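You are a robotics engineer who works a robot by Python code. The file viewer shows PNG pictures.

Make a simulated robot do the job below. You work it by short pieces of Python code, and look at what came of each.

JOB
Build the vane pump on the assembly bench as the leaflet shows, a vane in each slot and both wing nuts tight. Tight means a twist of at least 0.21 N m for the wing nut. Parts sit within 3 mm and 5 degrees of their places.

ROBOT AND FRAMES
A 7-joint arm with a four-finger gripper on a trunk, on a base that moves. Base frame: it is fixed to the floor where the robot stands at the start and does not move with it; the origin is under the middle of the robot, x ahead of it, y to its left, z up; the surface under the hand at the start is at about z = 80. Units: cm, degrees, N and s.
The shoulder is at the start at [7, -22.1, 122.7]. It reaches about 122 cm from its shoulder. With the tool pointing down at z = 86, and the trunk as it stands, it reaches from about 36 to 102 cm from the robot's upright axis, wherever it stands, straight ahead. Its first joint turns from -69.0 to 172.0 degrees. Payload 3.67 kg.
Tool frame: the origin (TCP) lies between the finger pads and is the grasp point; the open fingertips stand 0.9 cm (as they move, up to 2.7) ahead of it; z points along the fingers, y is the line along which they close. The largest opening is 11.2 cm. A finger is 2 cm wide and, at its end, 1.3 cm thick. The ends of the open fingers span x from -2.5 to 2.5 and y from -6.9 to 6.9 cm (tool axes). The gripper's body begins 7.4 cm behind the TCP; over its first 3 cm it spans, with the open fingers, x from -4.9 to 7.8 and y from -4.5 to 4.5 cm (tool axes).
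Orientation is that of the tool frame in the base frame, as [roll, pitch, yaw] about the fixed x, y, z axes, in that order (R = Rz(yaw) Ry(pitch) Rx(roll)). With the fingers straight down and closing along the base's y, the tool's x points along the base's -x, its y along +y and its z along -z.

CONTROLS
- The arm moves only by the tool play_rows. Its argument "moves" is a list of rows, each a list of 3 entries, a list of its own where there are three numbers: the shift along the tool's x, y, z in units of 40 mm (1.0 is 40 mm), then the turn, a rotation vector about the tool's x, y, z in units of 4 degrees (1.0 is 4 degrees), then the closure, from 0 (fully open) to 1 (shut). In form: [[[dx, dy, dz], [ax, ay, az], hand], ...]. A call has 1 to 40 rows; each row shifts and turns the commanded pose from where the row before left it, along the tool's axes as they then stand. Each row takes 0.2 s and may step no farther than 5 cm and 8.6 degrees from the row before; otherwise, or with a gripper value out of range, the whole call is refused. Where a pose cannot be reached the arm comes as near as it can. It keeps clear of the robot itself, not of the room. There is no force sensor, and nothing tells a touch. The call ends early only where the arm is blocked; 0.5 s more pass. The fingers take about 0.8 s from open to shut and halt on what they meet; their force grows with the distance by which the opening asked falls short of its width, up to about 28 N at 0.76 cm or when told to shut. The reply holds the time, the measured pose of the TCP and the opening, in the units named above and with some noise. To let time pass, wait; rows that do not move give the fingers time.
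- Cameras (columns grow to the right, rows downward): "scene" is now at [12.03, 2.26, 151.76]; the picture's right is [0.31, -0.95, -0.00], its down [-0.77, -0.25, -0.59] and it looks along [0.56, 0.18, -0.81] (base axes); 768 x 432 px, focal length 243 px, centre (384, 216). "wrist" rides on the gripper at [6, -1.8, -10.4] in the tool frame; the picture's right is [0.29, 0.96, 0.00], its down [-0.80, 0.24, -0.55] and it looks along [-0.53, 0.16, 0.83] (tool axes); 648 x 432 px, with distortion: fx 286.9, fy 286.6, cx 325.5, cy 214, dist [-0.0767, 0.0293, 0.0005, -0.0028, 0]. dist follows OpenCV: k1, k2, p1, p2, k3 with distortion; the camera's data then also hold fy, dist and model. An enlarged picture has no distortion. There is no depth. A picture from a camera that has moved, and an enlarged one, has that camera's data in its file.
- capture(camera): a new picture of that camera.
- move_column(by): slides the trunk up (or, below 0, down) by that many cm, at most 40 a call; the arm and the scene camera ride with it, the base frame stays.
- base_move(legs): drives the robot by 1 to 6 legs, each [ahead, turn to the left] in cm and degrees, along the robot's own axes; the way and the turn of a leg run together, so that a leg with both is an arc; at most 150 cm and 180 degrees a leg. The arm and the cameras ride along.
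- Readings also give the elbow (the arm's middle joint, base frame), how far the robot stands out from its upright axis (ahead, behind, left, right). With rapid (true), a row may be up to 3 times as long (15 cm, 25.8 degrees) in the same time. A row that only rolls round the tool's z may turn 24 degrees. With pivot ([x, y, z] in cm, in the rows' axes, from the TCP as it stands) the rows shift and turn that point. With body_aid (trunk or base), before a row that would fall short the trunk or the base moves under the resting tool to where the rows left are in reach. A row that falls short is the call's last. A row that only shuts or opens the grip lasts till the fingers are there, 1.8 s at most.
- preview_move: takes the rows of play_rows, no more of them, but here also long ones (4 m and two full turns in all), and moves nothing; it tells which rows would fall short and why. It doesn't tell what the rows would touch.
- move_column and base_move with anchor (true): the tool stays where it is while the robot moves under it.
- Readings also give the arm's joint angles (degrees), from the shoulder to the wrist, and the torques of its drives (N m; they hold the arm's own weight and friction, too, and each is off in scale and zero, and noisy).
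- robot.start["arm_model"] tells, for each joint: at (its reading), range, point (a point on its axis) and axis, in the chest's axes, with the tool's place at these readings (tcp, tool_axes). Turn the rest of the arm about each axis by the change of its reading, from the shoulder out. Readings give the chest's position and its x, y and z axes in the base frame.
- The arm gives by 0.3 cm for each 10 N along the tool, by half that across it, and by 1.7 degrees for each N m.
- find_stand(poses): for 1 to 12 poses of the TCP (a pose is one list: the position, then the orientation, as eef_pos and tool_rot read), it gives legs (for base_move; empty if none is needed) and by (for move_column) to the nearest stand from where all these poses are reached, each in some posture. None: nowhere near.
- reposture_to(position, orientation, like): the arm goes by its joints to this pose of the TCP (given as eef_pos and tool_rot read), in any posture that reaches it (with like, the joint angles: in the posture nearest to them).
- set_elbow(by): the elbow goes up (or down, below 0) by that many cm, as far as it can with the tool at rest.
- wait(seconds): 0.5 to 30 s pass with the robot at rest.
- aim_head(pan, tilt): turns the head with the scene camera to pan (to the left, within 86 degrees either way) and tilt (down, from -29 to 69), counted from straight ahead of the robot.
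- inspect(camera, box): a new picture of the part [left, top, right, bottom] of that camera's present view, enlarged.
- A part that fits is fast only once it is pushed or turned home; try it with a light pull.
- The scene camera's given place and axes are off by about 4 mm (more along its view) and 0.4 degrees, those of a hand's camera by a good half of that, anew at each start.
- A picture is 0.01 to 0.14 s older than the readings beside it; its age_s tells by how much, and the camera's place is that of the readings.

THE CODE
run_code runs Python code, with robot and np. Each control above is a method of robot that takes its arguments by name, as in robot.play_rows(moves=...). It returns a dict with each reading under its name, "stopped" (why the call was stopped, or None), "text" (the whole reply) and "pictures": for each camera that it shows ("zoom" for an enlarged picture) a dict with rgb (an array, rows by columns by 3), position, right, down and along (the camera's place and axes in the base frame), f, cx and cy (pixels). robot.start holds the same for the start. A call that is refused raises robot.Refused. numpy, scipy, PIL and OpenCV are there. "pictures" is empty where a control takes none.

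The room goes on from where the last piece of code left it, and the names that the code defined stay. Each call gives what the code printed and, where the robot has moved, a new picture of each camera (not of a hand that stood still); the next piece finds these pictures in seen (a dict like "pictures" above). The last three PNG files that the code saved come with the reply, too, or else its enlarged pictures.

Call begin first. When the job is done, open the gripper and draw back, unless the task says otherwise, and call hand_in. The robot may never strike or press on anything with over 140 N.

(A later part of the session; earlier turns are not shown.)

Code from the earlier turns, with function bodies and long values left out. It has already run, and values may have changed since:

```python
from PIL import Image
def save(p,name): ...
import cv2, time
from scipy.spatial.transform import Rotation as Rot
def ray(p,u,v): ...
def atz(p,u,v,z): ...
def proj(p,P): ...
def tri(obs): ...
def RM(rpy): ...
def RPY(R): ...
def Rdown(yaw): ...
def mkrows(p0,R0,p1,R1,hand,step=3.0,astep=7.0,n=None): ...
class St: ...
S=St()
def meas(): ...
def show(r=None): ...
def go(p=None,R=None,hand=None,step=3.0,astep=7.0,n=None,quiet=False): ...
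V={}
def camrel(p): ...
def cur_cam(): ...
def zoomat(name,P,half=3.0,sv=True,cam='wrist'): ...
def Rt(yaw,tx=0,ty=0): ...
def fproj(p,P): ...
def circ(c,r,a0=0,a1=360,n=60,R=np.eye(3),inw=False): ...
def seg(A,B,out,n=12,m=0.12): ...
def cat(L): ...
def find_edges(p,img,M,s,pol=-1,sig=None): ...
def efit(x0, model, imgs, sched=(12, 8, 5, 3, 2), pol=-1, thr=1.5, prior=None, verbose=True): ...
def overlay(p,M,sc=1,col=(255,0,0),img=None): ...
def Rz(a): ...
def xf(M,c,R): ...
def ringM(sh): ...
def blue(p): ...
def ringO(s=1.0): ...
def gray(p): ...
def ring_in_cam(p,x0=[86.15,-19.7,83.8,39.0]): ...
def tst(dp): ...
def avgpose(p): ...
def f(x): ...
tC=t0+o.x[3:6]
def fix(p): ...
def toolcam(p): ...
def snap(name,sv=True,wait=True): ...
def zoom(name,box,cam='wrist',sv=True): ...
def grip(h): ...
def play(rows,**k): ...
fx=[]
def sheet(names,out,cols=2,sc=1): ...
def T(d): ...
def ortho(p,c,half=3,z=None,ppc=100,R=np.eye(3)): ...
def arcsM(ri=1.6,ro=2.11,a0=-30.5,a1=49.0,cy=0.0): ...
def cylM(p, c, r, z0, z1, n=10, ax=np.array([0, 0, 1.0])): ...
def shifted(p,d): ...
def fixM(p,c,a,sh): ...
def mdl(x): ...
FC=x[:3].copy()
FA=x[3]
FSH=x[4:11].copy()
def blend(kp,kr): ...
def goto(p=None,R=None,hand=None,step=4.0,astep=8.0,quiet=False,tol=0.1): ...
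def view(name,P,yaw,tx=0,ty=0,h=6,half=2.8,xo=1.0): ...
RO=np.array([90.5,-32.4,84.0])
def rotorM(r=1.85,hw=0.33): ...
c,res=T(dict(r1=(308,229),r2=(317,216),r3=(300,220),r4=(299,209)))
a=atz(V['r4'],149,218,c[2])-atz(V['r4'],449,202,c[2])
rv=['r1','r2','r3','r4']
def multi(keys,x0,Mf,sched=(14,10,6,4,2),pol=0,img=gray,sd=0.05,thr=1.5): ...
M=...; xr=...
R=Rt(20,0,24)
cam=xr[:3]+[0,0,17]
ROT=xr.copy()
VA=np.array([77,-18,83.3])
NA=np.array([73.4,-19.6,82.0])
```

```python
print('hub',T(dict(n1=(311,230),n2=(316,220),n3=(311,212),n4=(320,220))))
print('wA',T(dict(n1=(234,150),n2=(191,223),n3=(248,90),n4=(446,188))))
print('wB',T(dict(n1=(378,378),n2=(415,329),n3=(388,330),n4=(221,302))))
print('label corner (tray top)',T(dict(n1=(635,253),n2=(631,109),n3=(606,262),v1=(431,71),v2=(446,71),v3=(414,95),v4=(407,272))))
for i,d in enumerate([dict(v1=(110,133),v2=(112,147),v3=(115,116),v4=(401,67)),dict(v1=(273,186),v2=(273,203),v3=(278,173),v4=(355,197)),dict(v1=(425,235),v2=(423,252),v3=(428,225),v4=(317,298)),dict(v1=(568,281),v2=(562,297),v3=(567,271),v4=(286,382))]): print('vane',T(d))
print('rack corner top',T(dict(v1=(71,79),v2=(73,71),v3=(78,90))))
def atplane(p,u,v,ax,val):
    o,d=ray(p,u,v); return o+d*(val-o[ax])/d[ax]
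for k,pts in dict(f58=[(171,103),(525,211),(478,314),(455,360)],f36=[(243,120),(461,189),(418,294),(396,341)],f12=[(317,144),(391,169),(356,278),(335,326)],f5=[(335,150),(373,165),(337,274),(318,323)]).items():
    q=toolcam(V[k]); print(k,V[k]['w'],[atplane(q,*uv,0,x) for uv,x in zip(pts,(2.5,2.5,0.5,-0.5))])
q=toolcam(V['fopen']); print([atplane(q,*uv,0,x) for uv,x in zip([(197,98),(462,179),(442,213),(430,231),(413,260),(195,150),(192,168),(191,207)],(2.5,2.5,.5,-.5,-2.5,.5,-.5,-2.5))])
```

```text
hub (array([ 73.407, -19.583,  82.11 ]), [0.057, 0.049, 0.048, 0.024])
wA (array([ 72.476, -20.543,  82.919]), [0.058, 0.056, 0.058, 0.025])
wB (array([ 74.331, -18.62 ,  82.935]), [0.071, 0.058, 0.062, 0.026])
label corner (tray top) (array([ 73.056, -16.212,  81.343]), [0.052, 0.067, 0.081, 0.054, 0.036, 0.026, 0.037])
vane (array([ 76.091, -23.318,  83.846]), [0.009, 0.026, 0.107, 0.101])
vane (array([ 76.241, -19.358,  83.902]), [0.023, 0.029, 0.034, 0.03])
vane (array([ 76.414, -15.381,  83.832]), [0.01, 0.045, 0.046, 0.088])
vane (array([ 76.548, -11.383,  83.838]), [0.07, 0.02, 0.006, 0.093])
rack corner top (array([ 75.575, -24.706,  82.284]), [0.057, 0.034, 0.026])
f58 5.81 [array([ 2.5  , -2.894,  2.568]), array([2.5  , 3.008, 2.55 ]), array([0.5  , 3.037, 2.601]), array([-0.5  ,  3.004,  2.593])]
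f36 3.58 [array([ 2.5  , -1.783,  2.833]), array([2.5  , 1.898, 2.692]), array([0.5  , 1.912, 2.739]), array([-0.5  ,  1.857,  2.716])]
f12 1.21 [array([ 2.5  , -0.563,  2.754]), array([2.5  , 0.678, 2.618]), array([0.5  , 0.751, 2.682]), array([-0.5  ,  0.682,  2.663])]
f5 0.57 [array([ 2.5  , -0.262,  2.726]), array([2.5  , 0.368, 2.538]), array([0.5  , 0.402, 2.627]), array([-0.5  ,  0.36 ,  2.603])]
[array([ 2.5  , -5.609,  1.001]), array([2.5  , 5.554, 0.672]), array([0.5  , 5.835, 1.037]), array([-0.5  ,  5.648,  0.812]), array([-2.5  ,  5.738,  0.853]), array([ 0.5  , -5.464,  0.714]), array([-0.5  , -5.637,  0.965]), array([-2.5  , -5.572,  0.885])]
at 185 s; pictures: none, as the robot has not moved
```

```python
RS=3.792/3.872
def hw(w): return float(np.clip(1-w/11.21,0,1))
goto(S.p+[0,0,4],20)
goto((86.13,-19.63,90),39,hand=hw(8.5))
snap('tf',False); p=zoomat('t',(86.13,-19.63,84),5,sv=False)
x=efit([86.13,-19.63,83.95,39.0],lambda x:[(p,xf(ringO(RS),x[:3],Rz(x[3])))],[gray(p)],sched=(12,8,4,3,2),pol=0); print(x, p['T'],S.p)
Image.fromarray(overlay(p,xf(ringO(RS),x[:3],Rz(x[3])))).save('s1.png')
```

```text
t 186.7 pos [74.95, -19.7, 92.04] rot [179.8, 0.0, -160.0] yaw 20.0 w 11.19 J [143.0, 24.2, -25.4, 117.1, -5.9, -19.8, -18.8] tq [33.79, -19.69, 0.55, -8.19, -0.09, -0.33, 0.82] stop None
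t 187.9 pos [86.03, -19.6, 90.13] rot [179.9, 0.0, -141.3] yaw 38.7 w 8.48 J [136.1, 30.1, -18.9, 100.2, -13.8, -29.5, -31.1] tq [39.26, -19.22, 1.86, -9.31, -0.2, -0.21, 0.78] stop None
fit: n 128 / 140 med|r| 0.09 px inl 1.00
[ 86.256 -19.582  83.992  38.935] [ 86.117 -19.64   90.048] [ 86.09  -19.618  90.052]
at 188 s; pictures: scene, wrist, s1.png
```

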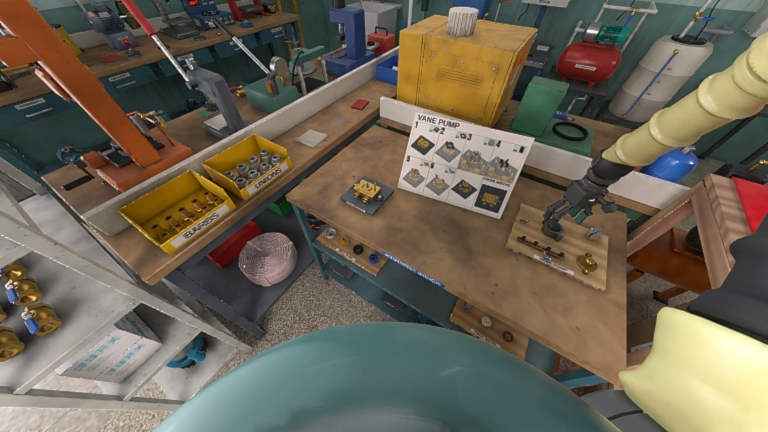

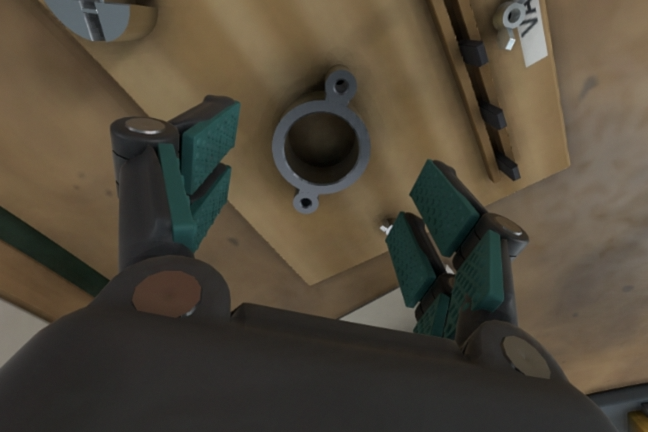

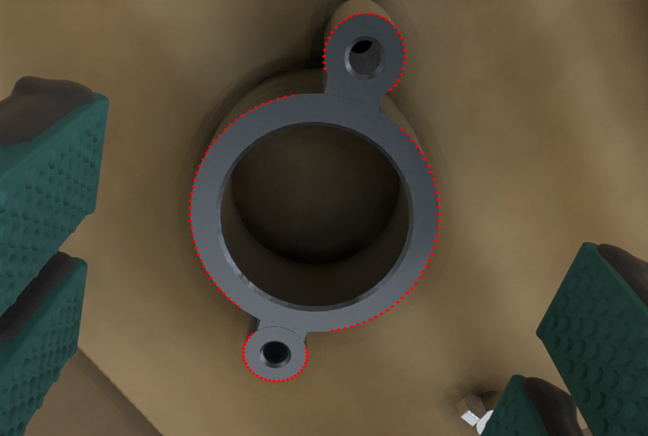

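```python
goto((86.22,-19.6,84.8),38.95,hand=hw(7.5),step=1.5)
snap('pre',True)
print(grip(hw(6.0))); print(grip(1.0)); show()
snap('tf',False); zoomat('rg0',(86.22,-19.6,84),5)
goto(S.p+[0,0,5],step=1.5)
snap('tf',False); zoomat('rg1',S.p+[0,0,-0.8],5)
```

```text
t 189.7 pos [86.21, -19.46, 84.7] rot [179.7, -0.2, -140.7] yaw 39.3 w 7.5 J [130.4, 31.6, -16.6, 98.3, -13.9, -26.2, -31.3] tq [41.04, -18.63, 0.73, -9.36, -0.33, -0.01, 0.56] stop None
5.99
5.78
t 191.7 pos [86.33, -19.73, 84.63] rot [179.8, -0.2, -140.7] yaw 39.3 w 5.78 J [130.3, 31.5, -16.7, 98.3, -14.0, -26.2, -31.3] tq [40.84, -19.3, 2.26, -9.16, -0.03, -0.27, 0.67] stop None
t 193.5 pos [86.29, -19.66, 89.57] rot [-180.0, 0.0, -140.7] yaw 39.3 w 5.78 J [135.6, 30.2, -18.6, 99.8, -14.0, -29.4, -31.3] tq [41.1, -21.19, 1.94, -11.07, -0.31, -0.26, 0.62] stop None
at 194 s; pictures: scene, wrist, pre.png, rg0.png, rg1.png
```

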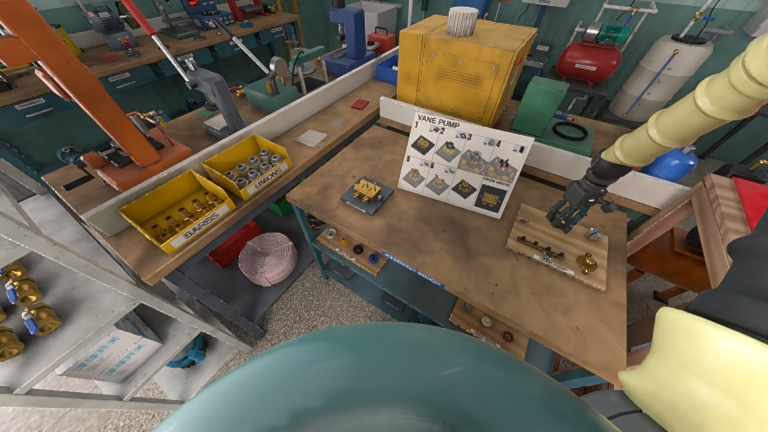

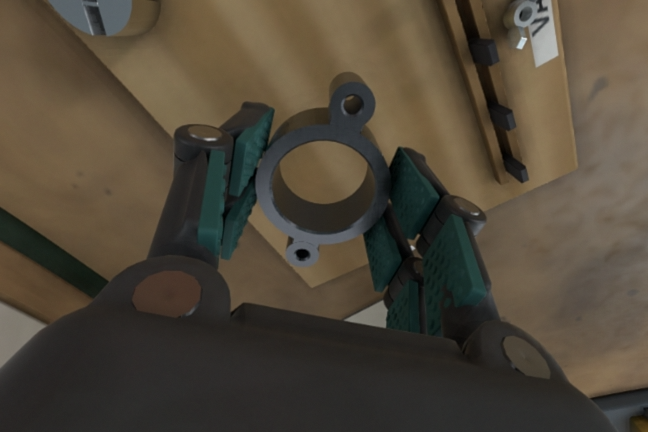

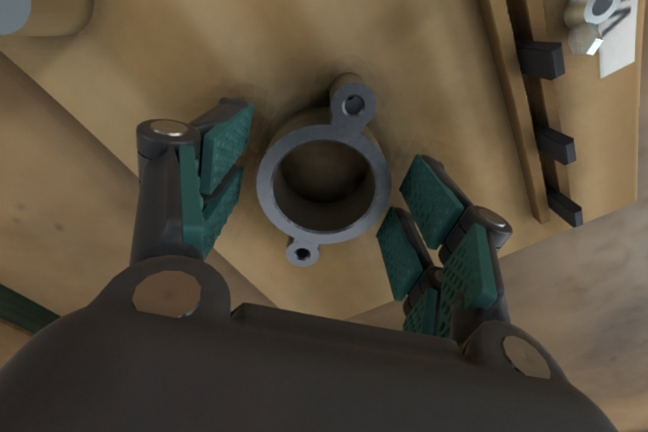

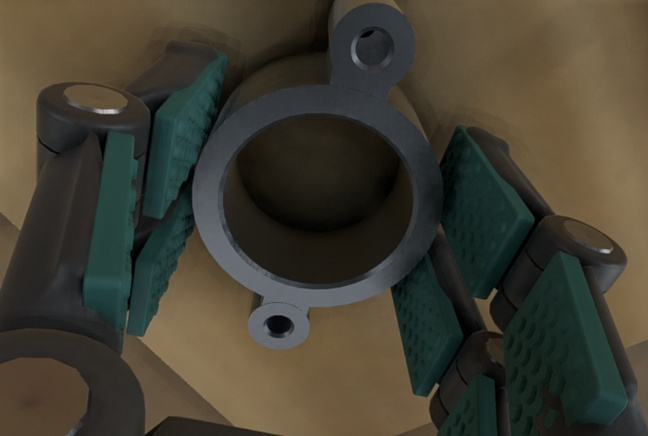

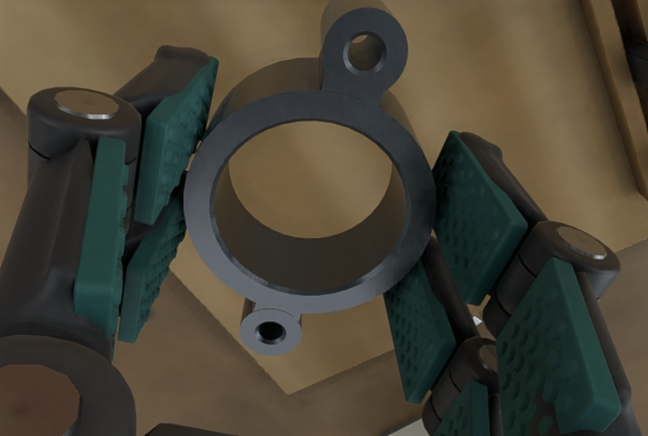

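```python
def RV(v): return Rot.from_rotvec(np.array(v,float),degrees=True).as_matrix()
FL=np.diag([1.,-1,-1])   # part frame (z up) inside the tool frame
def ringFull(h=2.6):
    return cat([ringO(RS),circ((0,0,0),2.35,n=50,inw=True),circ((0,0,-h),2.25,-55,55,24,inw=True)])
def held(p,x0,M,sched=(12,8,4,3,2),img=gray,pol=0,thr=1.5):
    q=toolcam(p)
    x=efit(x0,lambda x:[(q,xf(M,x[:3],RV(x[3:6])@FL))],[img(p)],sched=sched,pol=pol,thr=thr)
    return x,overlay(q,xf(M,x[:3],RV(x[3:6])@FL))
p=V['rg1']
xh,im=held(p,[0,0,0.75,0,0,0],ringO(RS)); print(xh)
q=toolcam(p)
x2=efit([2.6,2.35,2.25],lambda x:[(q,xf(cat([circ((0,0,0),x[1],n=50,inw=True),circ((0,0,-x[0]),2.25,125,235,24,inw=True)]),xh[:3],RV(xh[3:6])@FL))],[gray(p)],sched=(8,4,3,2),pol=0,prior=lambda x:[x[2]-2.25]); print(x2)
Image.fromarray(overlay(q,xf(cat([circ((0,0,0),x2[1],n=50,inw=True),circ((0,0,-x2[0]),2.25,125,235,24,inw=True)]),xh[:3],RV(xh[3:6])@FL),img=im,col=(0,255,0))).save('s1.png')
goto((80,-19,98)); goto((66,-8,99),60); goto((64,35,99),FA); goto((FC[0],FC[1],96),FA)
snap('tf',False); zoomat('rg2',FC+[0,0,3],6)
```

```text
fit: n 122 / 140 med|r| 0.09 px inl 1.00
[ 0.141  0.041  0.699  0.22  -0.204 -0.016]
fit: n 60 / 75 med|r| 0.09 px inl 0.98
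[2.676 2.347 2.25 ]
t 195.6 pos [79.93, -19.05, 97.98] rot [-180.0, 0.0, -140.7] yaw 39.3 w 5.78 J [147.6, 25.5, -23.4, 110.9, -14.1, -30.1, -30.3] tq [36.15, -22.19, 0.9, -11.11, -0.22, -0.27, 0.61] stop None
t 198.8 pos [65.95, -7.98, 99.0] rot [179.9, -0.1, -120.1] yaw 59.9 w 5.78 J [152.2, 16.2, -15.5, 129.4, -18.9, -20.4, -33.3] tq [32.27, -12.59, 0.85, -8.21, -0.2, -0.22, 0.56] stop None
t 202.2 pos [64.11, 35.13, 98.8] rot [-179.8, 0.1, -93.2] yaw 86.8 w 5.78 J [136.5, -6.1, 17.7, 101.4, -13.5, -36.0, -28.7] tq [47.4, 9.93, 2.53, -12.85, -0.26, -0.19, 0.6] stop None
t 204.0 pos [68.51, 47.23, 95.97] rot [-179.8, 0.1, -93.2] yaw 86.8 w 5.78 J [125.4, -11.7, 18.7, 80.2, -12.3, -45.5, -27.8] tq [54.12, 12.49, 2.79, -12.98, -0.12, -0.13, 0.65] stop None
at 204 s; pictures: scene, wrist, s1.png, rg2.png
```

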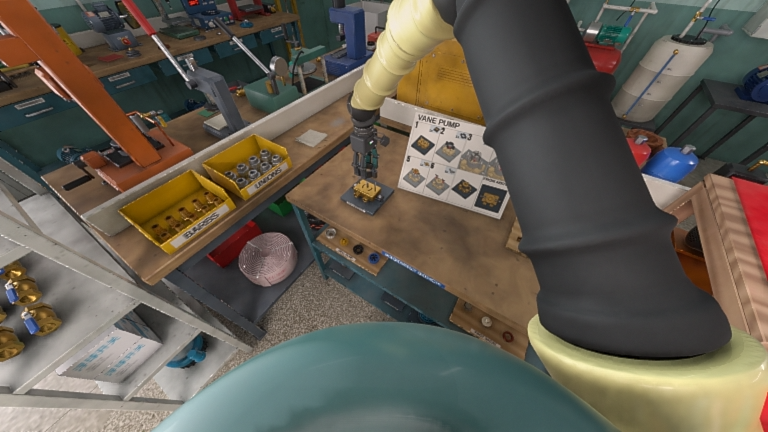

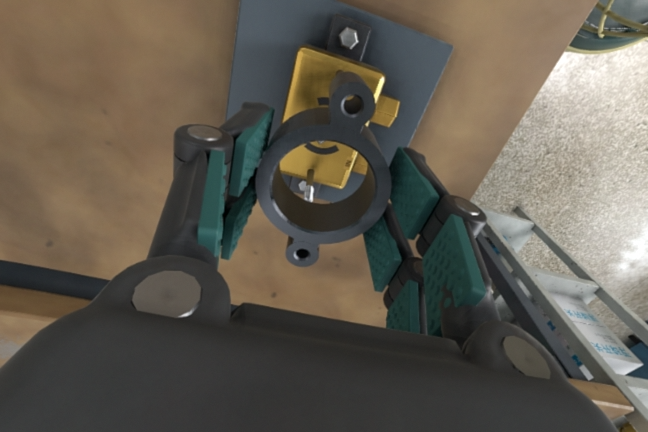

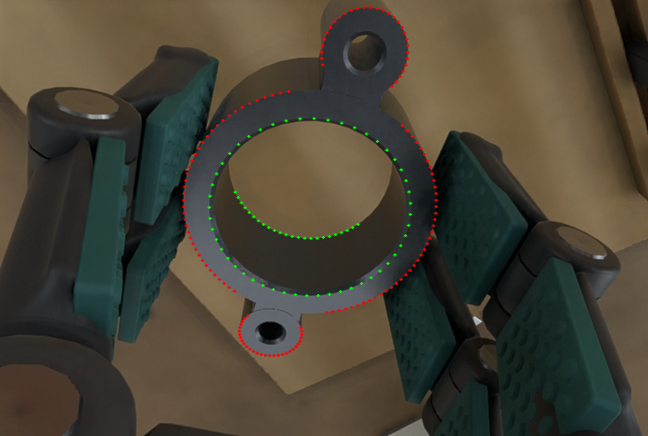

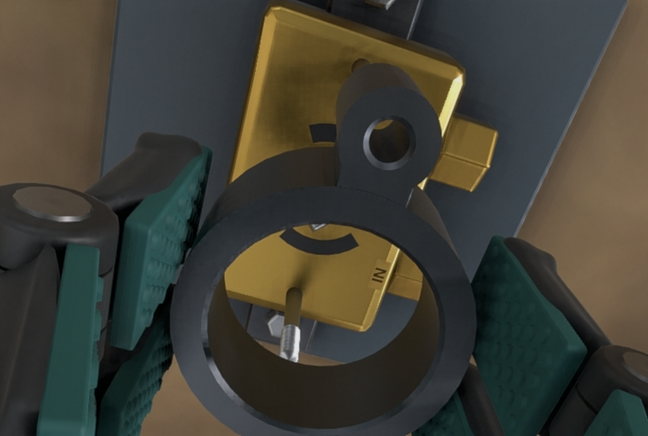

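```python
def toF(P): return Rz(FA).T@(np.array(P)-FC)
def toW(P): return FC+np.array(P,float)@Rz(FA).T
for d in [dict(e5s=(19,301),e6s=(37,222)),dict(e3s=(639,62),e8s=(10,305)),dict(e2s=(25,306),e7s=(642,270))]:
    X,r=T(d); print(toF(X),r)
for uv in [(173,42),(510,165),(423,339),(128,244)]: print(toF(atz(V['e0s'],*uv,FC[2])))
def rect(x0,x1,y0,y1,z,n=24,m=0.06):
    return cat([seg((x0,y0,z),(x1,y0,z),(0,-1,0),n,m),seg((x0,y1,z),(x1,y1,z),(0,1,0),n,m),seg((x0,y0,z),(x0,y1,z),(-1,0,0),n,m),seg((x1,y0,z),(x1,y1,z),(1,0,0),n,m)])
ims=[ortho(V[k+'s'],FC,6,ppc=54,R=Rz(FA)) for k in ['e0','e3','e5','e7']]
Image.fromarray(np.vstack([np.hstack(ims[:2]),np.hstack(ims[2:])])).save('s1.png')
```

```text
[-7.854 -7.681 -3.157] [0.027, 0.027]
[-7.704  7.714 -2.984] [0.052, 0.052]
[ 7.818 -7.85  -3.411] [0.035, 0.035]
[ 4.313 -2.679  0.   ]
[-4.309 -2.73   0.   ]
[-4.224  2.642  0.   ]
[4.319 2.609 0.   ]
at 204 s; pictures: s1.png
```

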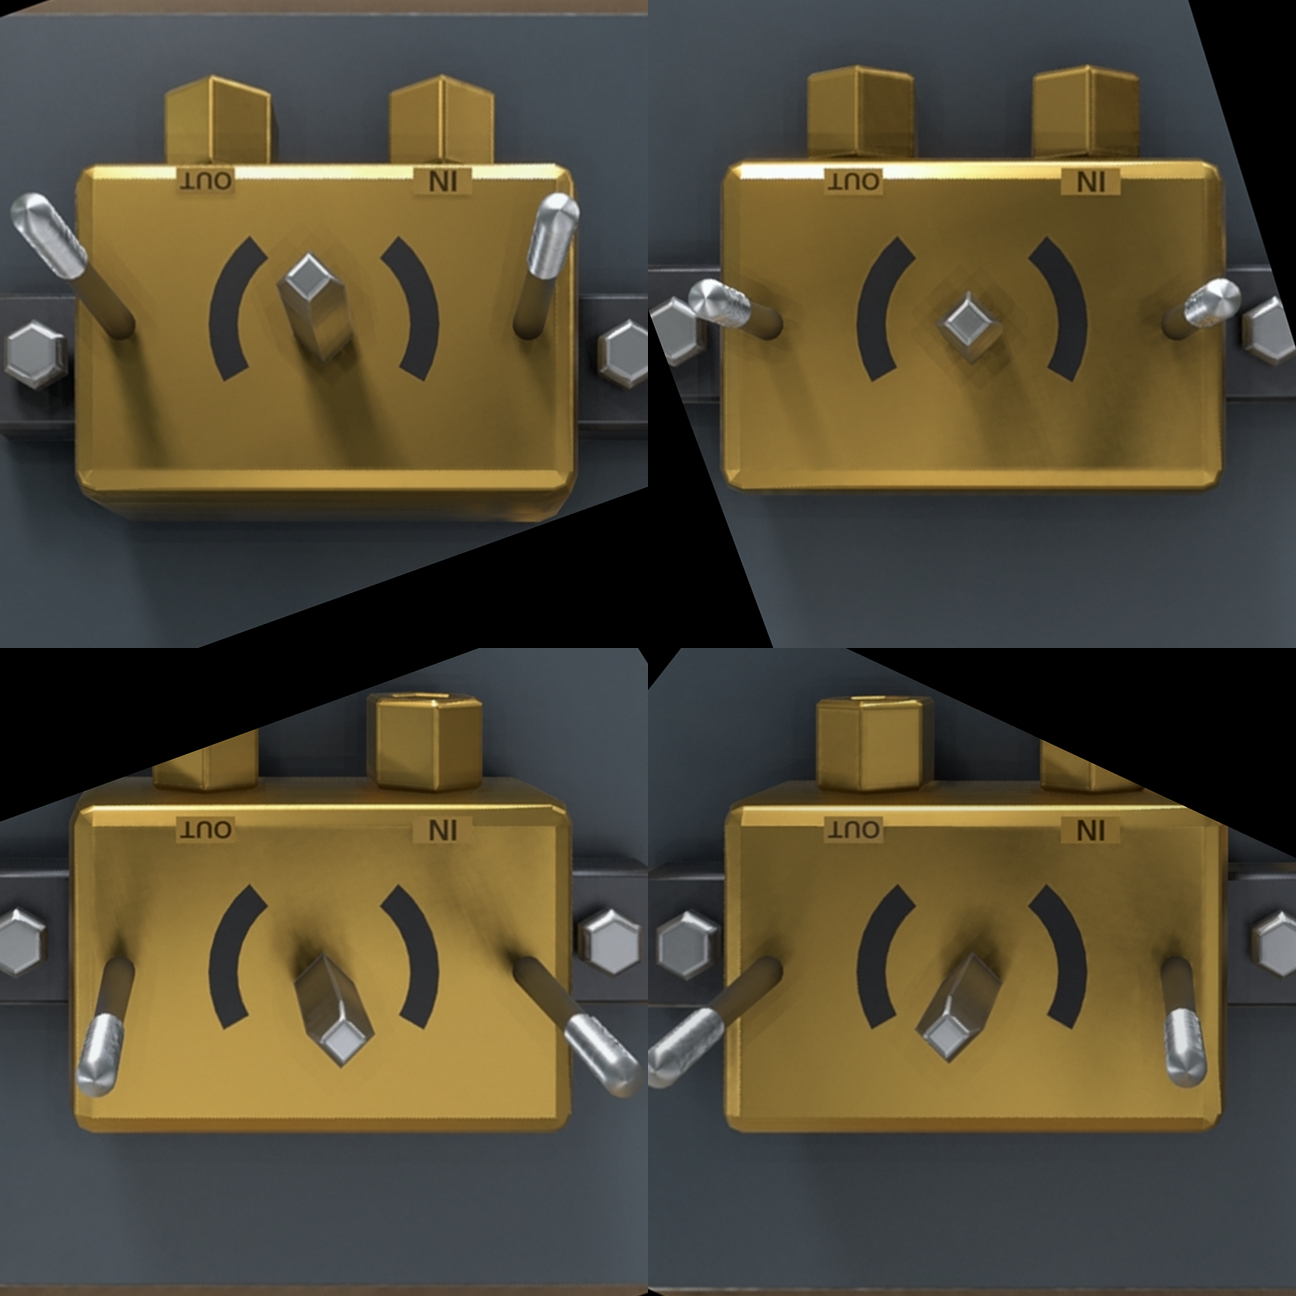

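```python
ks=[k+'s' for k in fx]
def bodyM(x):
    return cat([rect(-x[0],x[0],-x[1],x[1],0),rect(-x[2],x[2],-x[3],x[3],x[4],m=0.08),rect(-x[5],x[5],-x[6],x[6],x[7],n=36,m=0.03)])
xb=efit([4.3,2.69,4.6,3.0,-0.3,7.8,7.75,-3.2],lambda x:[(V[k],xf(bodyM(x),FC,Rz(FA))) for k in ks],[gray(V[k]) for k in ks],sched=(5,3,2),pol=0,thr=2); print(xb)
BM=bodyM(xb)
def fixAll(q,c,a,arcs=True,studs=True):
    R=Rz(a); Ms=[xf(BM,c,R)]
    if arcs: Ms.append(xf(arcsM(*FSH[:4]),c,R))
    if studs:
        for s in (1,-1):
            Ms.append(cylM(q,c+R@[s*FSH[4],0,0],FSH[5],3.05,4.0)); Ms.append(cylM(q,c+R@[s*FSH[4],0,0],FSH[6],0.7,2.5))
    return cat(Ms)
def locfix(p,arcs=True,studs=True,sched=(8,5,3,2,1.5),extra=None):
    def Mf(x):
        M=fixAll(p,x[:3],x[3],arcs,studs)
        return M if extra is None else cat([M,extra(p,x[:3],x[3])])
    x=efit([*FC,FA],lambda x:[(p,Mf(x))],[gray(p)],sched=sched,pol=0,thr=2.5,prior=lambda x:(x-[*FC,FA])/[.1,.1,.1,.3]*0.5)
    return x,overlay(p,Mf(x),col=(0,255,0))
def inhand(p,xh):  # world pose of held part
    return p['T']+p['RT']@xh[:3], p['RT']@RV(xh[3:6])@FL
goto((FC[0]+0.05,FC[1]+0.14,93.5),FA,step=1.5)
snap('tf',False); p=zoom('rg3',[180,0,520,226],sv=False)
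x,im=locfix(p); print(x-[*FC,FA])
xh,_=held(p,xh,ringO(RS),sched=(4,3,2)); print(xh)
c,R=inhand(p,xh)
for s in (1,-1): print('hole bottom - stud',c+R@[s*3.792,0,-2.65]-(x[:3]+Rz(x[3])@[np.sign((Rz(FA).T@R)[0,0])*s*3.792,0,4.37]))
Image.fromarray(cv2.resize(im,None,fx=1.5,fy=1.5)).save('s1.png')
zoomat('sc',FC+[0,0,4],6,cam='scene')
```

```text
fit: n 1565 / 3024 med|r| 0.30 px inl 0.92
[ 4.29   2.702  4.64   3.048 -0.185  7.827  7.798 -3.203]
t 205.4 pos [68.53, 47.5, 93.47] rot [-179.8, 0.1, -93.2] yaw 86.8 w 5.78 J [123.4, -12.2, 18.1, 79.5, -12.5, -44.1, -27.6] tq [55.64, 10.82, 2.1, -15.05, -0.35, -0.26, 0.61] stop None
fit: n 172 / 504 med|r| 0.12 px inl 0.98
[ 0.001  0.023 -0.029 -0.038]
fit: n 80 / 140 med|r| 0.11 px inl 1.00
[ 0.148  0.041  0.703  0.196 -0.207 -0.066]
hole bottom - stud [0.039 0.005 0.543]
hole bottom - stud [0.03  0.005 0.574]
at 206 s; pictures: scene, wrist, s1.png, sc.png
```

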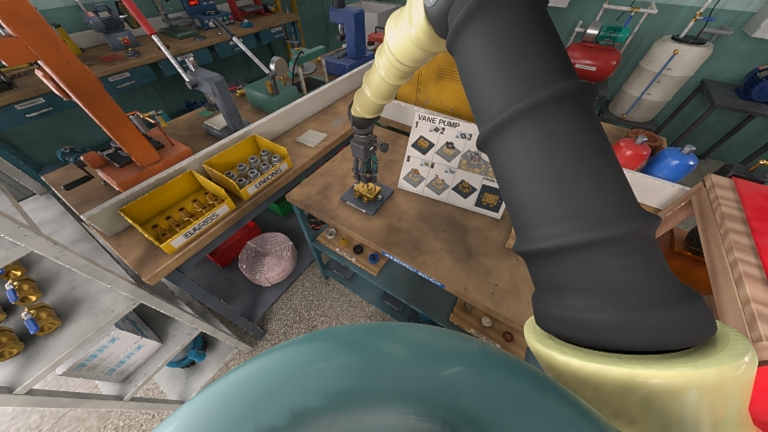

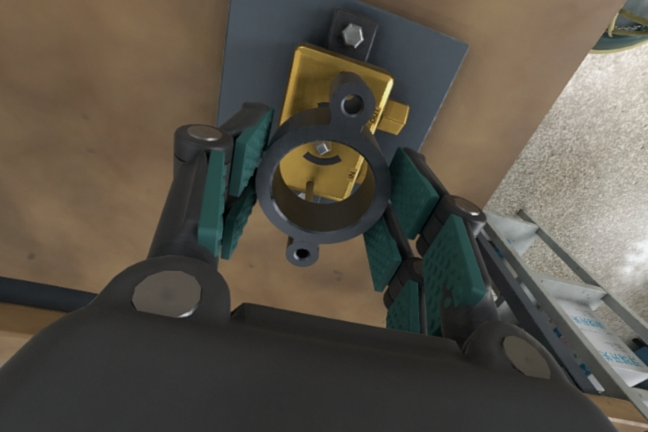

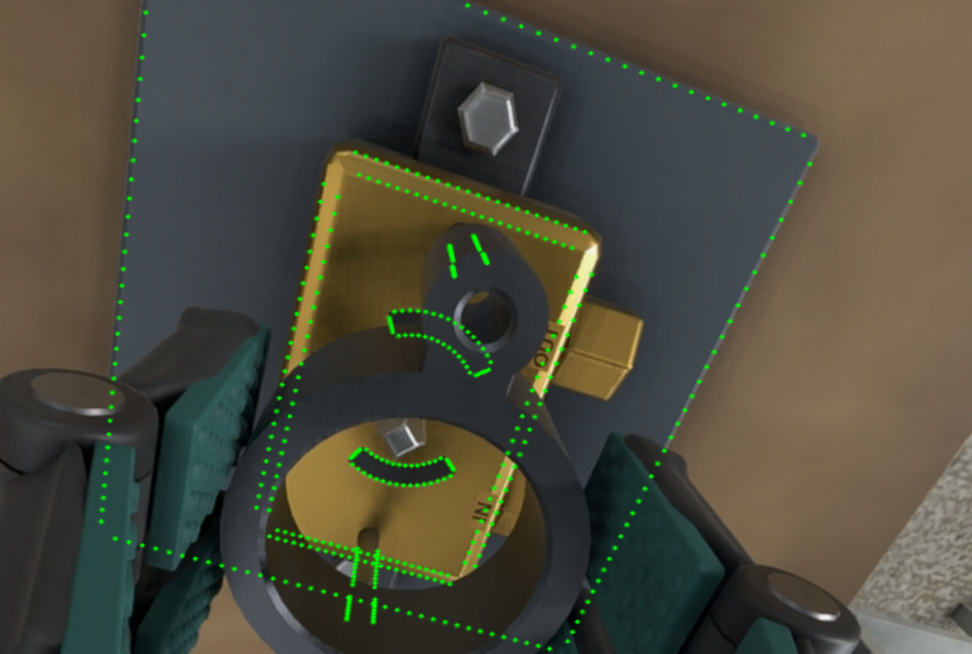

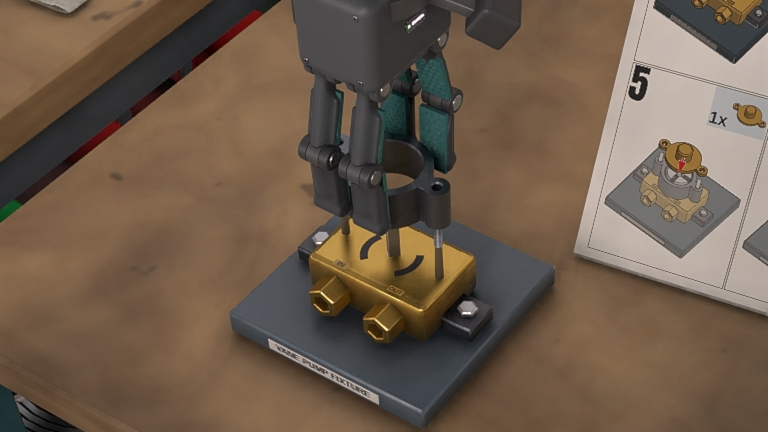

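```python
XH=xh.copy()
def ringcheck():
    snap('tf',False); p=zoom('t',[170,40,500,270],sv=False)
    x,im=locfix(p); xh,im2=held(p,XH,ringO(RS),sched=(8,4,3,2)); c,R=inhand(p,xh)
    rel=Rz(x[3]).T@(c+R@[0,0,-2.65]-x[:3])
    print('cmd',S.p,'T',p['T'],'ring bottom in fixture',rel,'slip',xh-XH,'tq',S.r['joint torques'])
    return rel,xh-XH
for dz,dx in [(-1.0,-0.03),(-0.8,0),(-1.5,0)]:
    go(S.p+[dx,0,dz],step=0.25,quiet=True)
    rel,sl=ringcheck()
    if np.abs(sl[:3]).max()>0.1 or np.abs(sl[3:]).max()>1.5: break
```

```text
fit: n 144 / 504 med|r| 0.11 px inl 0.94
fit: n 126 / 140 med|r| 0.08 px inl 0.98
cmd [68.476 47.52  92.488] T [68.496 47.503 92.548] ring bottom in fixture [-0.087  0.023  3.988] slip [-0.001 -0.    -0.003  0.07   0.133  0.076] tq [53.43, 11.33, 1.33, -13.34, -0.23, -0.35, 0.61]
fit: n 130 / 504 med|r| 0.11 px inl 0.95
fit: n 122 / 140 med|r| 0.10 px inl 0.97
cmd [68.476 47.52  91.688] T [68.45  47.457 91.792] ring bottom in fixture [-0.019  0.037  3.159] slip [-0.001 -0.001 -0.004  0.051  0.161  0.056] tq [55.06, 11.85, 1.38, -14.46, -0.09, -0.1, 0.56]
fit: n 131 / 504 med|r| 0.17 px inl 0.92
fit: n 122 / 140 med|r| 0.09 px inl 0.99
cmd [68.476 47.52  90.188] T [68.519 47.509 90.265] ring bottom in fixture [-0.01   0.024  1.739] slip [ 0.003 -0.001 -0.006  0.077  0.041  0.069] tq [54.11, 10.15, 0.7, -12.93, -0.3, -0.19, 0.58]
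at 211 s; pictures: scene, wrist, 459_zoom.png, 463_zoom.png, 467_zoom.png
```

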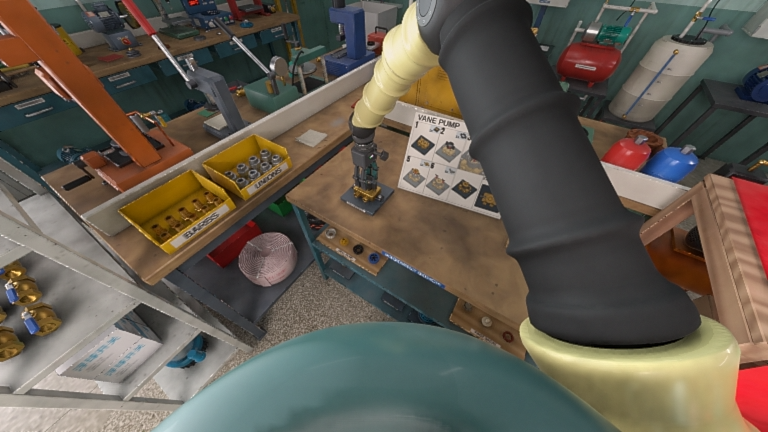

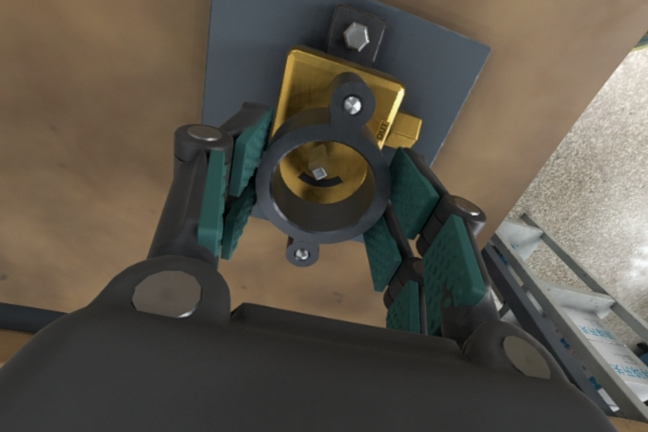

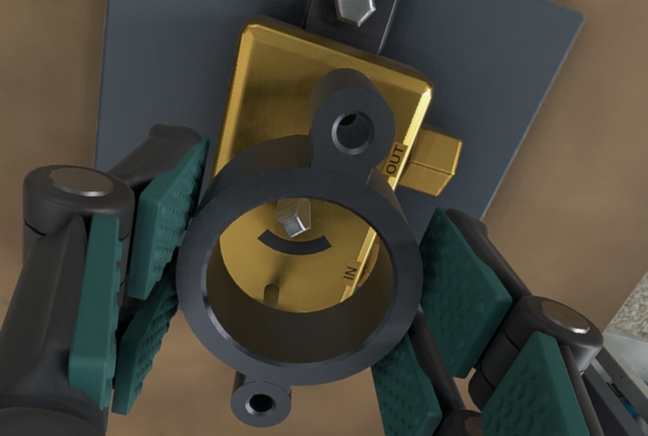

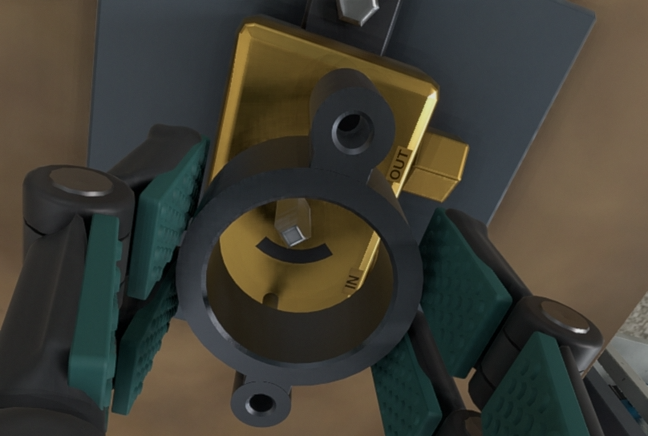

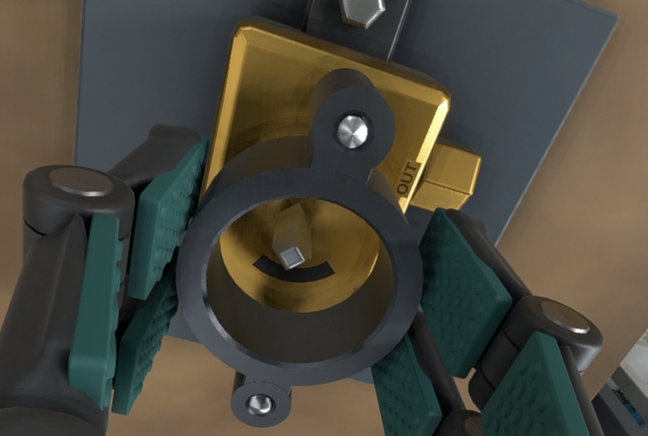

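```python
for dz in [-1.4,-0.35,-0.25]:
    go(S.p+[0,0,dz],step=0.25,quiet=True)
    rel,sl=ringcheck()
    if np.abs(sl[:3]).max()>0.1 or np.abs(sl[3:]).max()>1.5: break
```

```text
fit: n 175 / 504 med|r| 0.17 px inl 0.97
fit: n 122 / 140 med|r| 0.11 px inl 0.98
cmd [68.476 47.52  88.788] T [68.449 47.559 88.705] ring bottom in fixture [0.015 0.037 0.225] slip [ 0.009 -0.002 -0.007  0.086 -0.054  0.095] tq [55.04, 10.24, 3.26, -12.72, 0.02, -0.33, 0.65]
fit: n 166 / 504 med|r| 0.20 px inl 0.99
fit: n 116 / 140 med|r| 0.11 px inl 0.97
cmd [68.476 47.52  88.438] T [68.425 47.524 88.655] ring bottom in fixture [0.004 0.048 0.092] slip [ 0.002 -0.004 -0.006 -0.02   0.24   0.075] tq [50.56, 9.58, 2.3, -9.24, -0.27, -0.2, 0.7]
fit: n 167 / 504 med|r| 0.22 px inl 0.99
fit: n 119 / 140 med|r| 0.11 px inl 0.97
cmd [68.476 47.52  88.188] T [68.42  47.532 88.644] ring bottom in fixture [0.008 0.049 0.099] slip [ 0.004 -0.007 -0.012 -0.128  0.17   0.074] tq [46.31, 7.44, 2.63, -9.36, -0.07, -0.7, 0.58]
at 216 s; pictures: scene, wrist, 472_zoom.png, 476_zoom.png, 480_zoom.png
```

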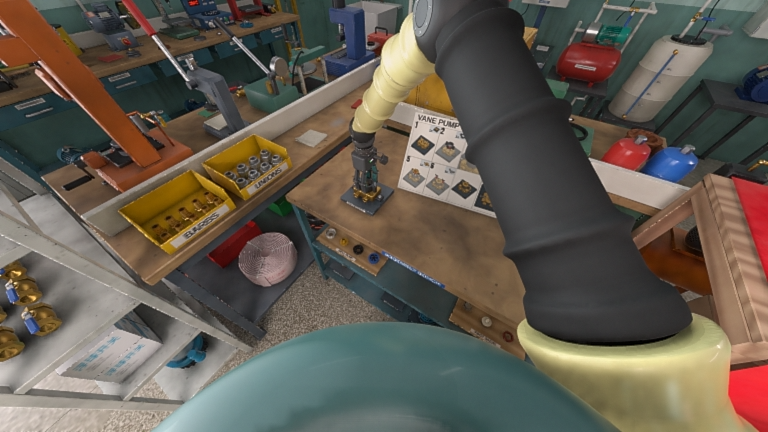

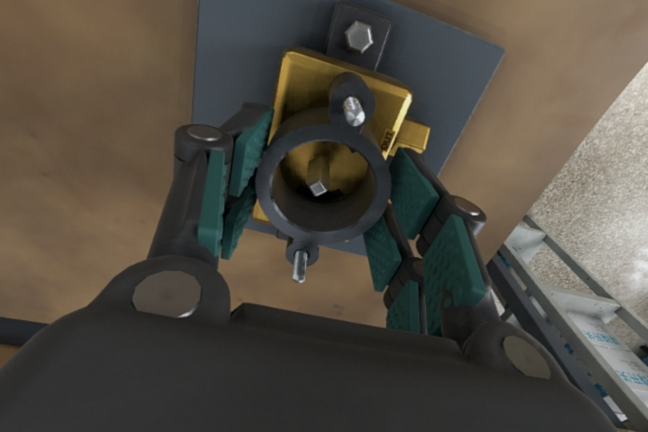

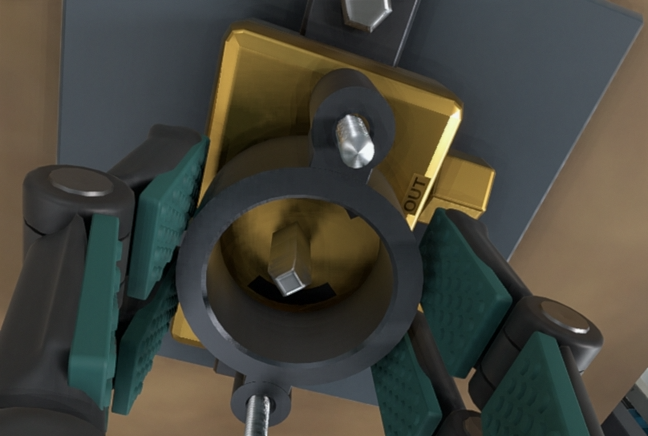

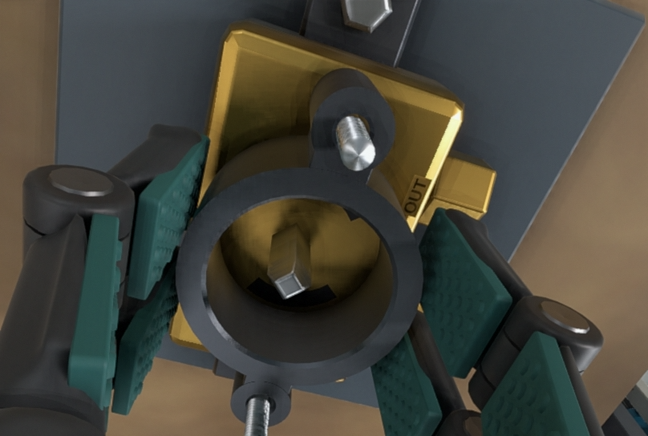

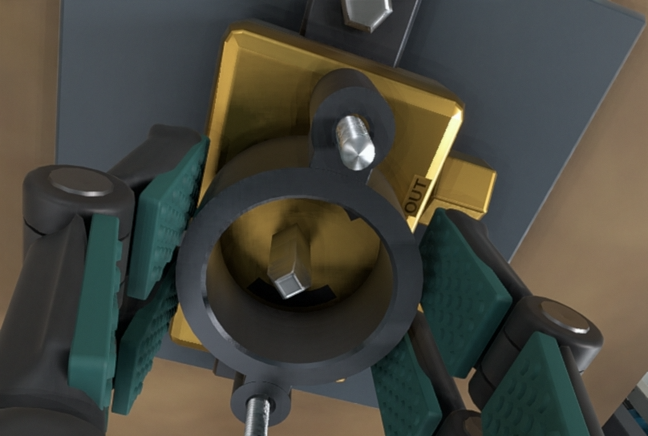

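```python
go(S.p+[0,0,0.4],step=0.25,quiet=True)
grip(hw(7.5)); goto(S.p+[0,0,5.5],step=1.5); grip(0)
def fixview(name,yaw,tx=0,ty=0,h=6,half=4.6,P=None):
    p=view(name,FC+[0,0,2.7] if P is None else P,yaw,tx,ty,h,half)
    return p
fixview('k1',90,0,0,6); fixview('k2',90,0,22,7); fixview('k3',0,0,0,6)
ims=[]
for k in ['k1','k2','k3']:
    p=V[k]; x,im=locfix(p); V[k+'s']=shifted(p,FC-x[:3])
    y=efit([*(x[:3]+[0,0,2.7]),FA],lambda y:[(p,xf(ringO(RS),y[:3],Rz(y[3])))],[gray(p)],sched=(6,4,3,2),pol=0)
    print(k,x-[*FC,FA],'ring',Rz(FA).T@(y[:3]-x[:3]),y[3]-x[3])
def sqM(q,c,a,h,ht,zt):
    R=Rz(a); L=[xf(rect(-ht,ht,-ht,ht,0,8,0.2),c+[0,0,zt],R)]
    cs=[c+R@[sx*h,sy*h,0] for sx in (1,-1) for sy in (1,-1)]
    v=c-q['position']; w=np.cross([0,0,1],v); w/=np.linalg.norm(w)
    an=[((k-q['position'])@w)/np.linalg.norm((k-q['position'])[:2]) for k in cs]
    if np.linalg.norm(v[:2])>2.5:
        L+=[seg(cs[np.argmax(an)]+[0,0,0.3],cs[np.argmax(an)]+[0,0,2.0],w,12,0),seg(cs[np.argmin(an)]+[0,0,0.3],cs[np.argmin(an)]+[0,0,2.0],-w,12,0)]
    return cat(L)
ks2=[k for k in ks if k!='e3s']
ms=lambda x:[(V[k],sqM(V[k],toW([x[0],x[1],0]),FA+x[2],x[3],x[4],x[5])) for k in ks2]
xs=efit([0,-0.2,45,0.38,0.25,2.57],ms,[gray(V[k]) for k in ks2],sched=(4,3,2),pol=0); print(xs)
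sheet(['k1','k2','k3',overlay(*ms(xs)[5])],'s1.png')
```

```text
t 218.5 pos [68.51, 47.49, 94.05] rot [-179.8, 0.0, -93.2] yaw 86.8 w 7.43 J [123.8, -12.1, 18.2, 79.6, -12.4, -44.5, -27.6] tq [51.12, 11.69, 2.07, -13.22, -0.36, -0.31, 0.59] stop None
fit: n 167 / 504 med|r| 0.13 px inl 0.98
fit: n 113 / 140 med|r| 0.11 px inl 0.97
k1 [-0.08   0.046 -0.012 -0.003] ring [0.012 0.057 2.748] -0.0821689886885082
fit: n 220 / 504 med|r| 0.13 px inl 0.98
fit: n 118 / 140 med|r| 0.08 px inl 1.00
k2 [-0.073  0.032 -0.024 -0.14 ] ring [0.002 0.061 2.766] 0.04674549558937713
fit: n 181 / 504 med|r| 0.19 px inl 0.97
fit: n 116 / 140 med|r| 0.12 px inl 0.99
k3 [-0.093  0.004 -0.048 -0.018] ring [0.018 0.053 2.753] 0.006614883557858775
fit: n 377 / 448 med|r| 0.36 px inl 0.94
[-0.002 -0.195 44.925  0.395  0.277  2.584]
at 226 s; pictures: scene, wrist, s1.png
```

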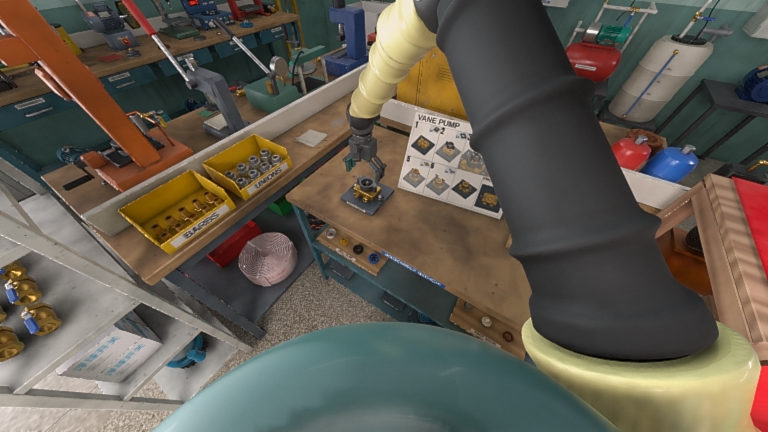

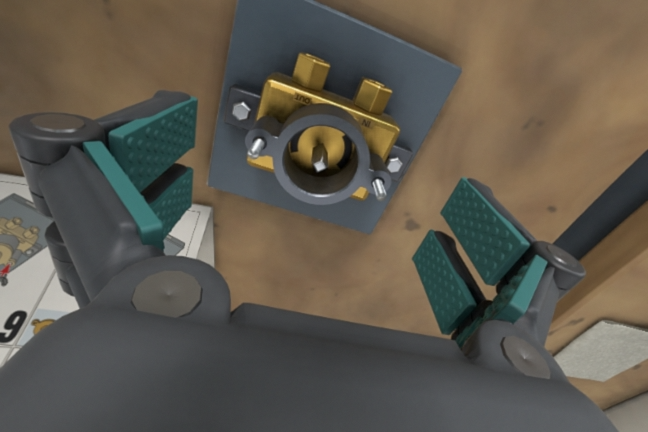

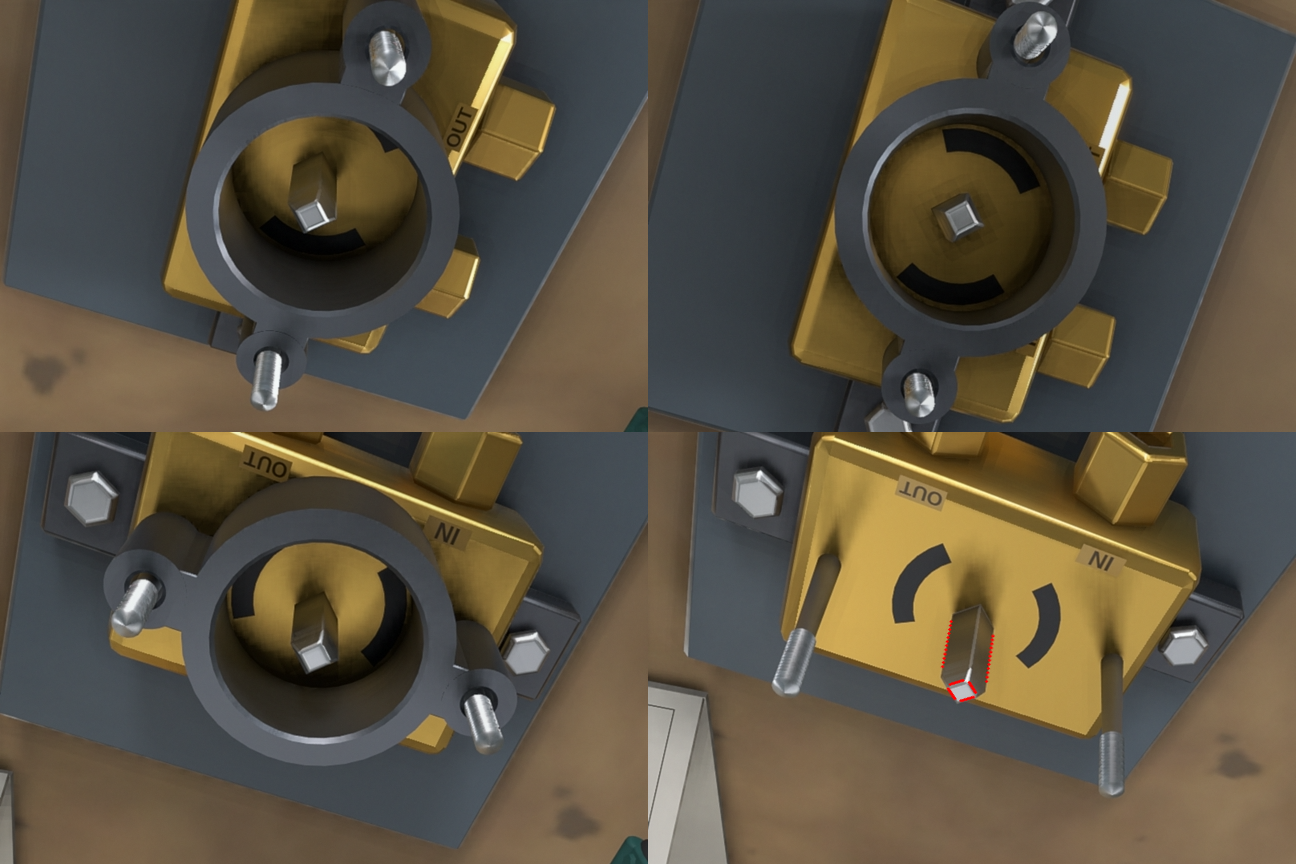

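```python
SH=np.array([0,-0.197,0])
goto(toW([0,-0.08,8]),FA,hand=hw(7.5))
goto(toW([0,-0.08,4.3]),FA,step=1.0)
snap('tf',False); p=zoom('t',[170,40,500,270],sv=False); x,im=locfix(p,arcs=False); d=Rz(FA).T@(p['T']-x[:3]); print('tcp in fixture',d)
go(S.p+Rz(FA)@[-d[0]-0.1,-0.06-d[1],0],quiet=True)
print(grip(hw(5.55))); print(grip(hw(7.5)))
goto(S.p+[0,0,4.5],step=1.5)
def ringrel():
    snap('tf',False); p=zoomat('t',FC+[0,0,2.7],4.8,sv=False); x,im=locfix(p,arcs=False)
    y=efit([*(x[:3]+[0,0,2.75]),FA],lambda y:[(p,xf(ringO(RS),y[:3],Rz(y[3])))],[gray(p)],sched=(6,4,3,2),pol=0)
    print(x-[*FC,FA],'ring',Rz(FA).T@(y[:3]-x[:3]),y[3]-x[3]); return Rz(FA).T@(y[:3]-x[:3])
RING=ringrel()
def to_tray(p,yaw):
    goto([S.p[0]-3,S.p[1],99],quiet=True); goto((65,-6,99),yaw,quiet=True,step=4.5); goto([p[0],p[1],max(p[2],95)],yaw,quiet=True); goto(p,yaw)
def to_fix(p,yaw):
    goto([S.p[0],S.p[1],97],quiet=True); goto((66,-8,98),yaw,quiet=True); goto([65,p[1]-4,98],yaw,quiet=True,step=4.5); goto(p,yaw)
to_tray((ROT[0],ROT[1],90),50.5)
snap('tf',False); p=zoomat('t',ROT[:3],3,sv=False)
x=efit(ROT[:4],lambda x:[(p,xf(rotorM(1.995,0.348),x[:3],Rz(x[3])))],[gray(p)],sched=(12,8,4,3,2),pol=0); print(x, p['T'],S.p,S.r['elbow'])
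```

```text
t 230.2 pos [68.57, 47.28, 93.24] rot [-179.9, -0.2, -93.1] yaw 86.9 w 7.44 J [118.2, -1.8, 32.1, 79.4, -37.2, -49.3, -12.3] tq [55.04, 7.37, 8.59, -12.27, -0.24, -0.16, 0.6] stop None
t 231.5 pos [68.5, 47.34, 89.56] rot [179.7, 0.2, -93.3] yaw 86.7 w 7.44 J [115.5, -2.5, 31.1, 78.5, -37.5, -47.0, -12.4] tq [53.49, 7.05, 7.43, -10.94, -0.48, -0.05, 0.74] stop None
fit: n 145 / 420 med|r| 0.15 px inl 0.91
tcp in fixture [ 0.016 -0.174  4.371]
5.82
7.49
t 234.7 pos [68.44, 47.26, 94.06] rot [179.8, 0.3, -93.3] yaw 86.7 w 7.49 J [119.0, -1.7, 32.0, 79.7, -36.1, -49.3, -13.0] tq [53.91, 6.59, 6.98, -10.53, -0.28, -0.38, 0.58] stop None
fit: n 127 / 420 med|r| 0.21 px inl 0.94
fit: n 109 / 140 med|r| 0.10 px inl 0.96
[ 0.003 -0.007  0.034  0.161] ring [-0.013 -0.023  2.723] -0.2912328738250949
t 245.7 pos [90.88, -32.36, 90.09] rot [180.0, 0.0, -129.6] yaw 50.4 w 7.49 J [143.1, 53.5, -11.9, 89.7, -46.5, -44.1, -30.8] tq [31.1, -33.36, 8.43, -9.13, -0.23, -0.16, 0.66] stop None
fit: n 129 / 136 med|r| 0.09 px inl 1.00
[ 90.753 -32.368  83.934  50.387] [ 90.956 -32.601  89.847] [ 90.794 -32.355  90.036] [56.92, -41.93, 144.86]
at 246 s; pictures: scene, wrist, 507_zoom.png, 515_zoom.png, 525_zoom.png
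```

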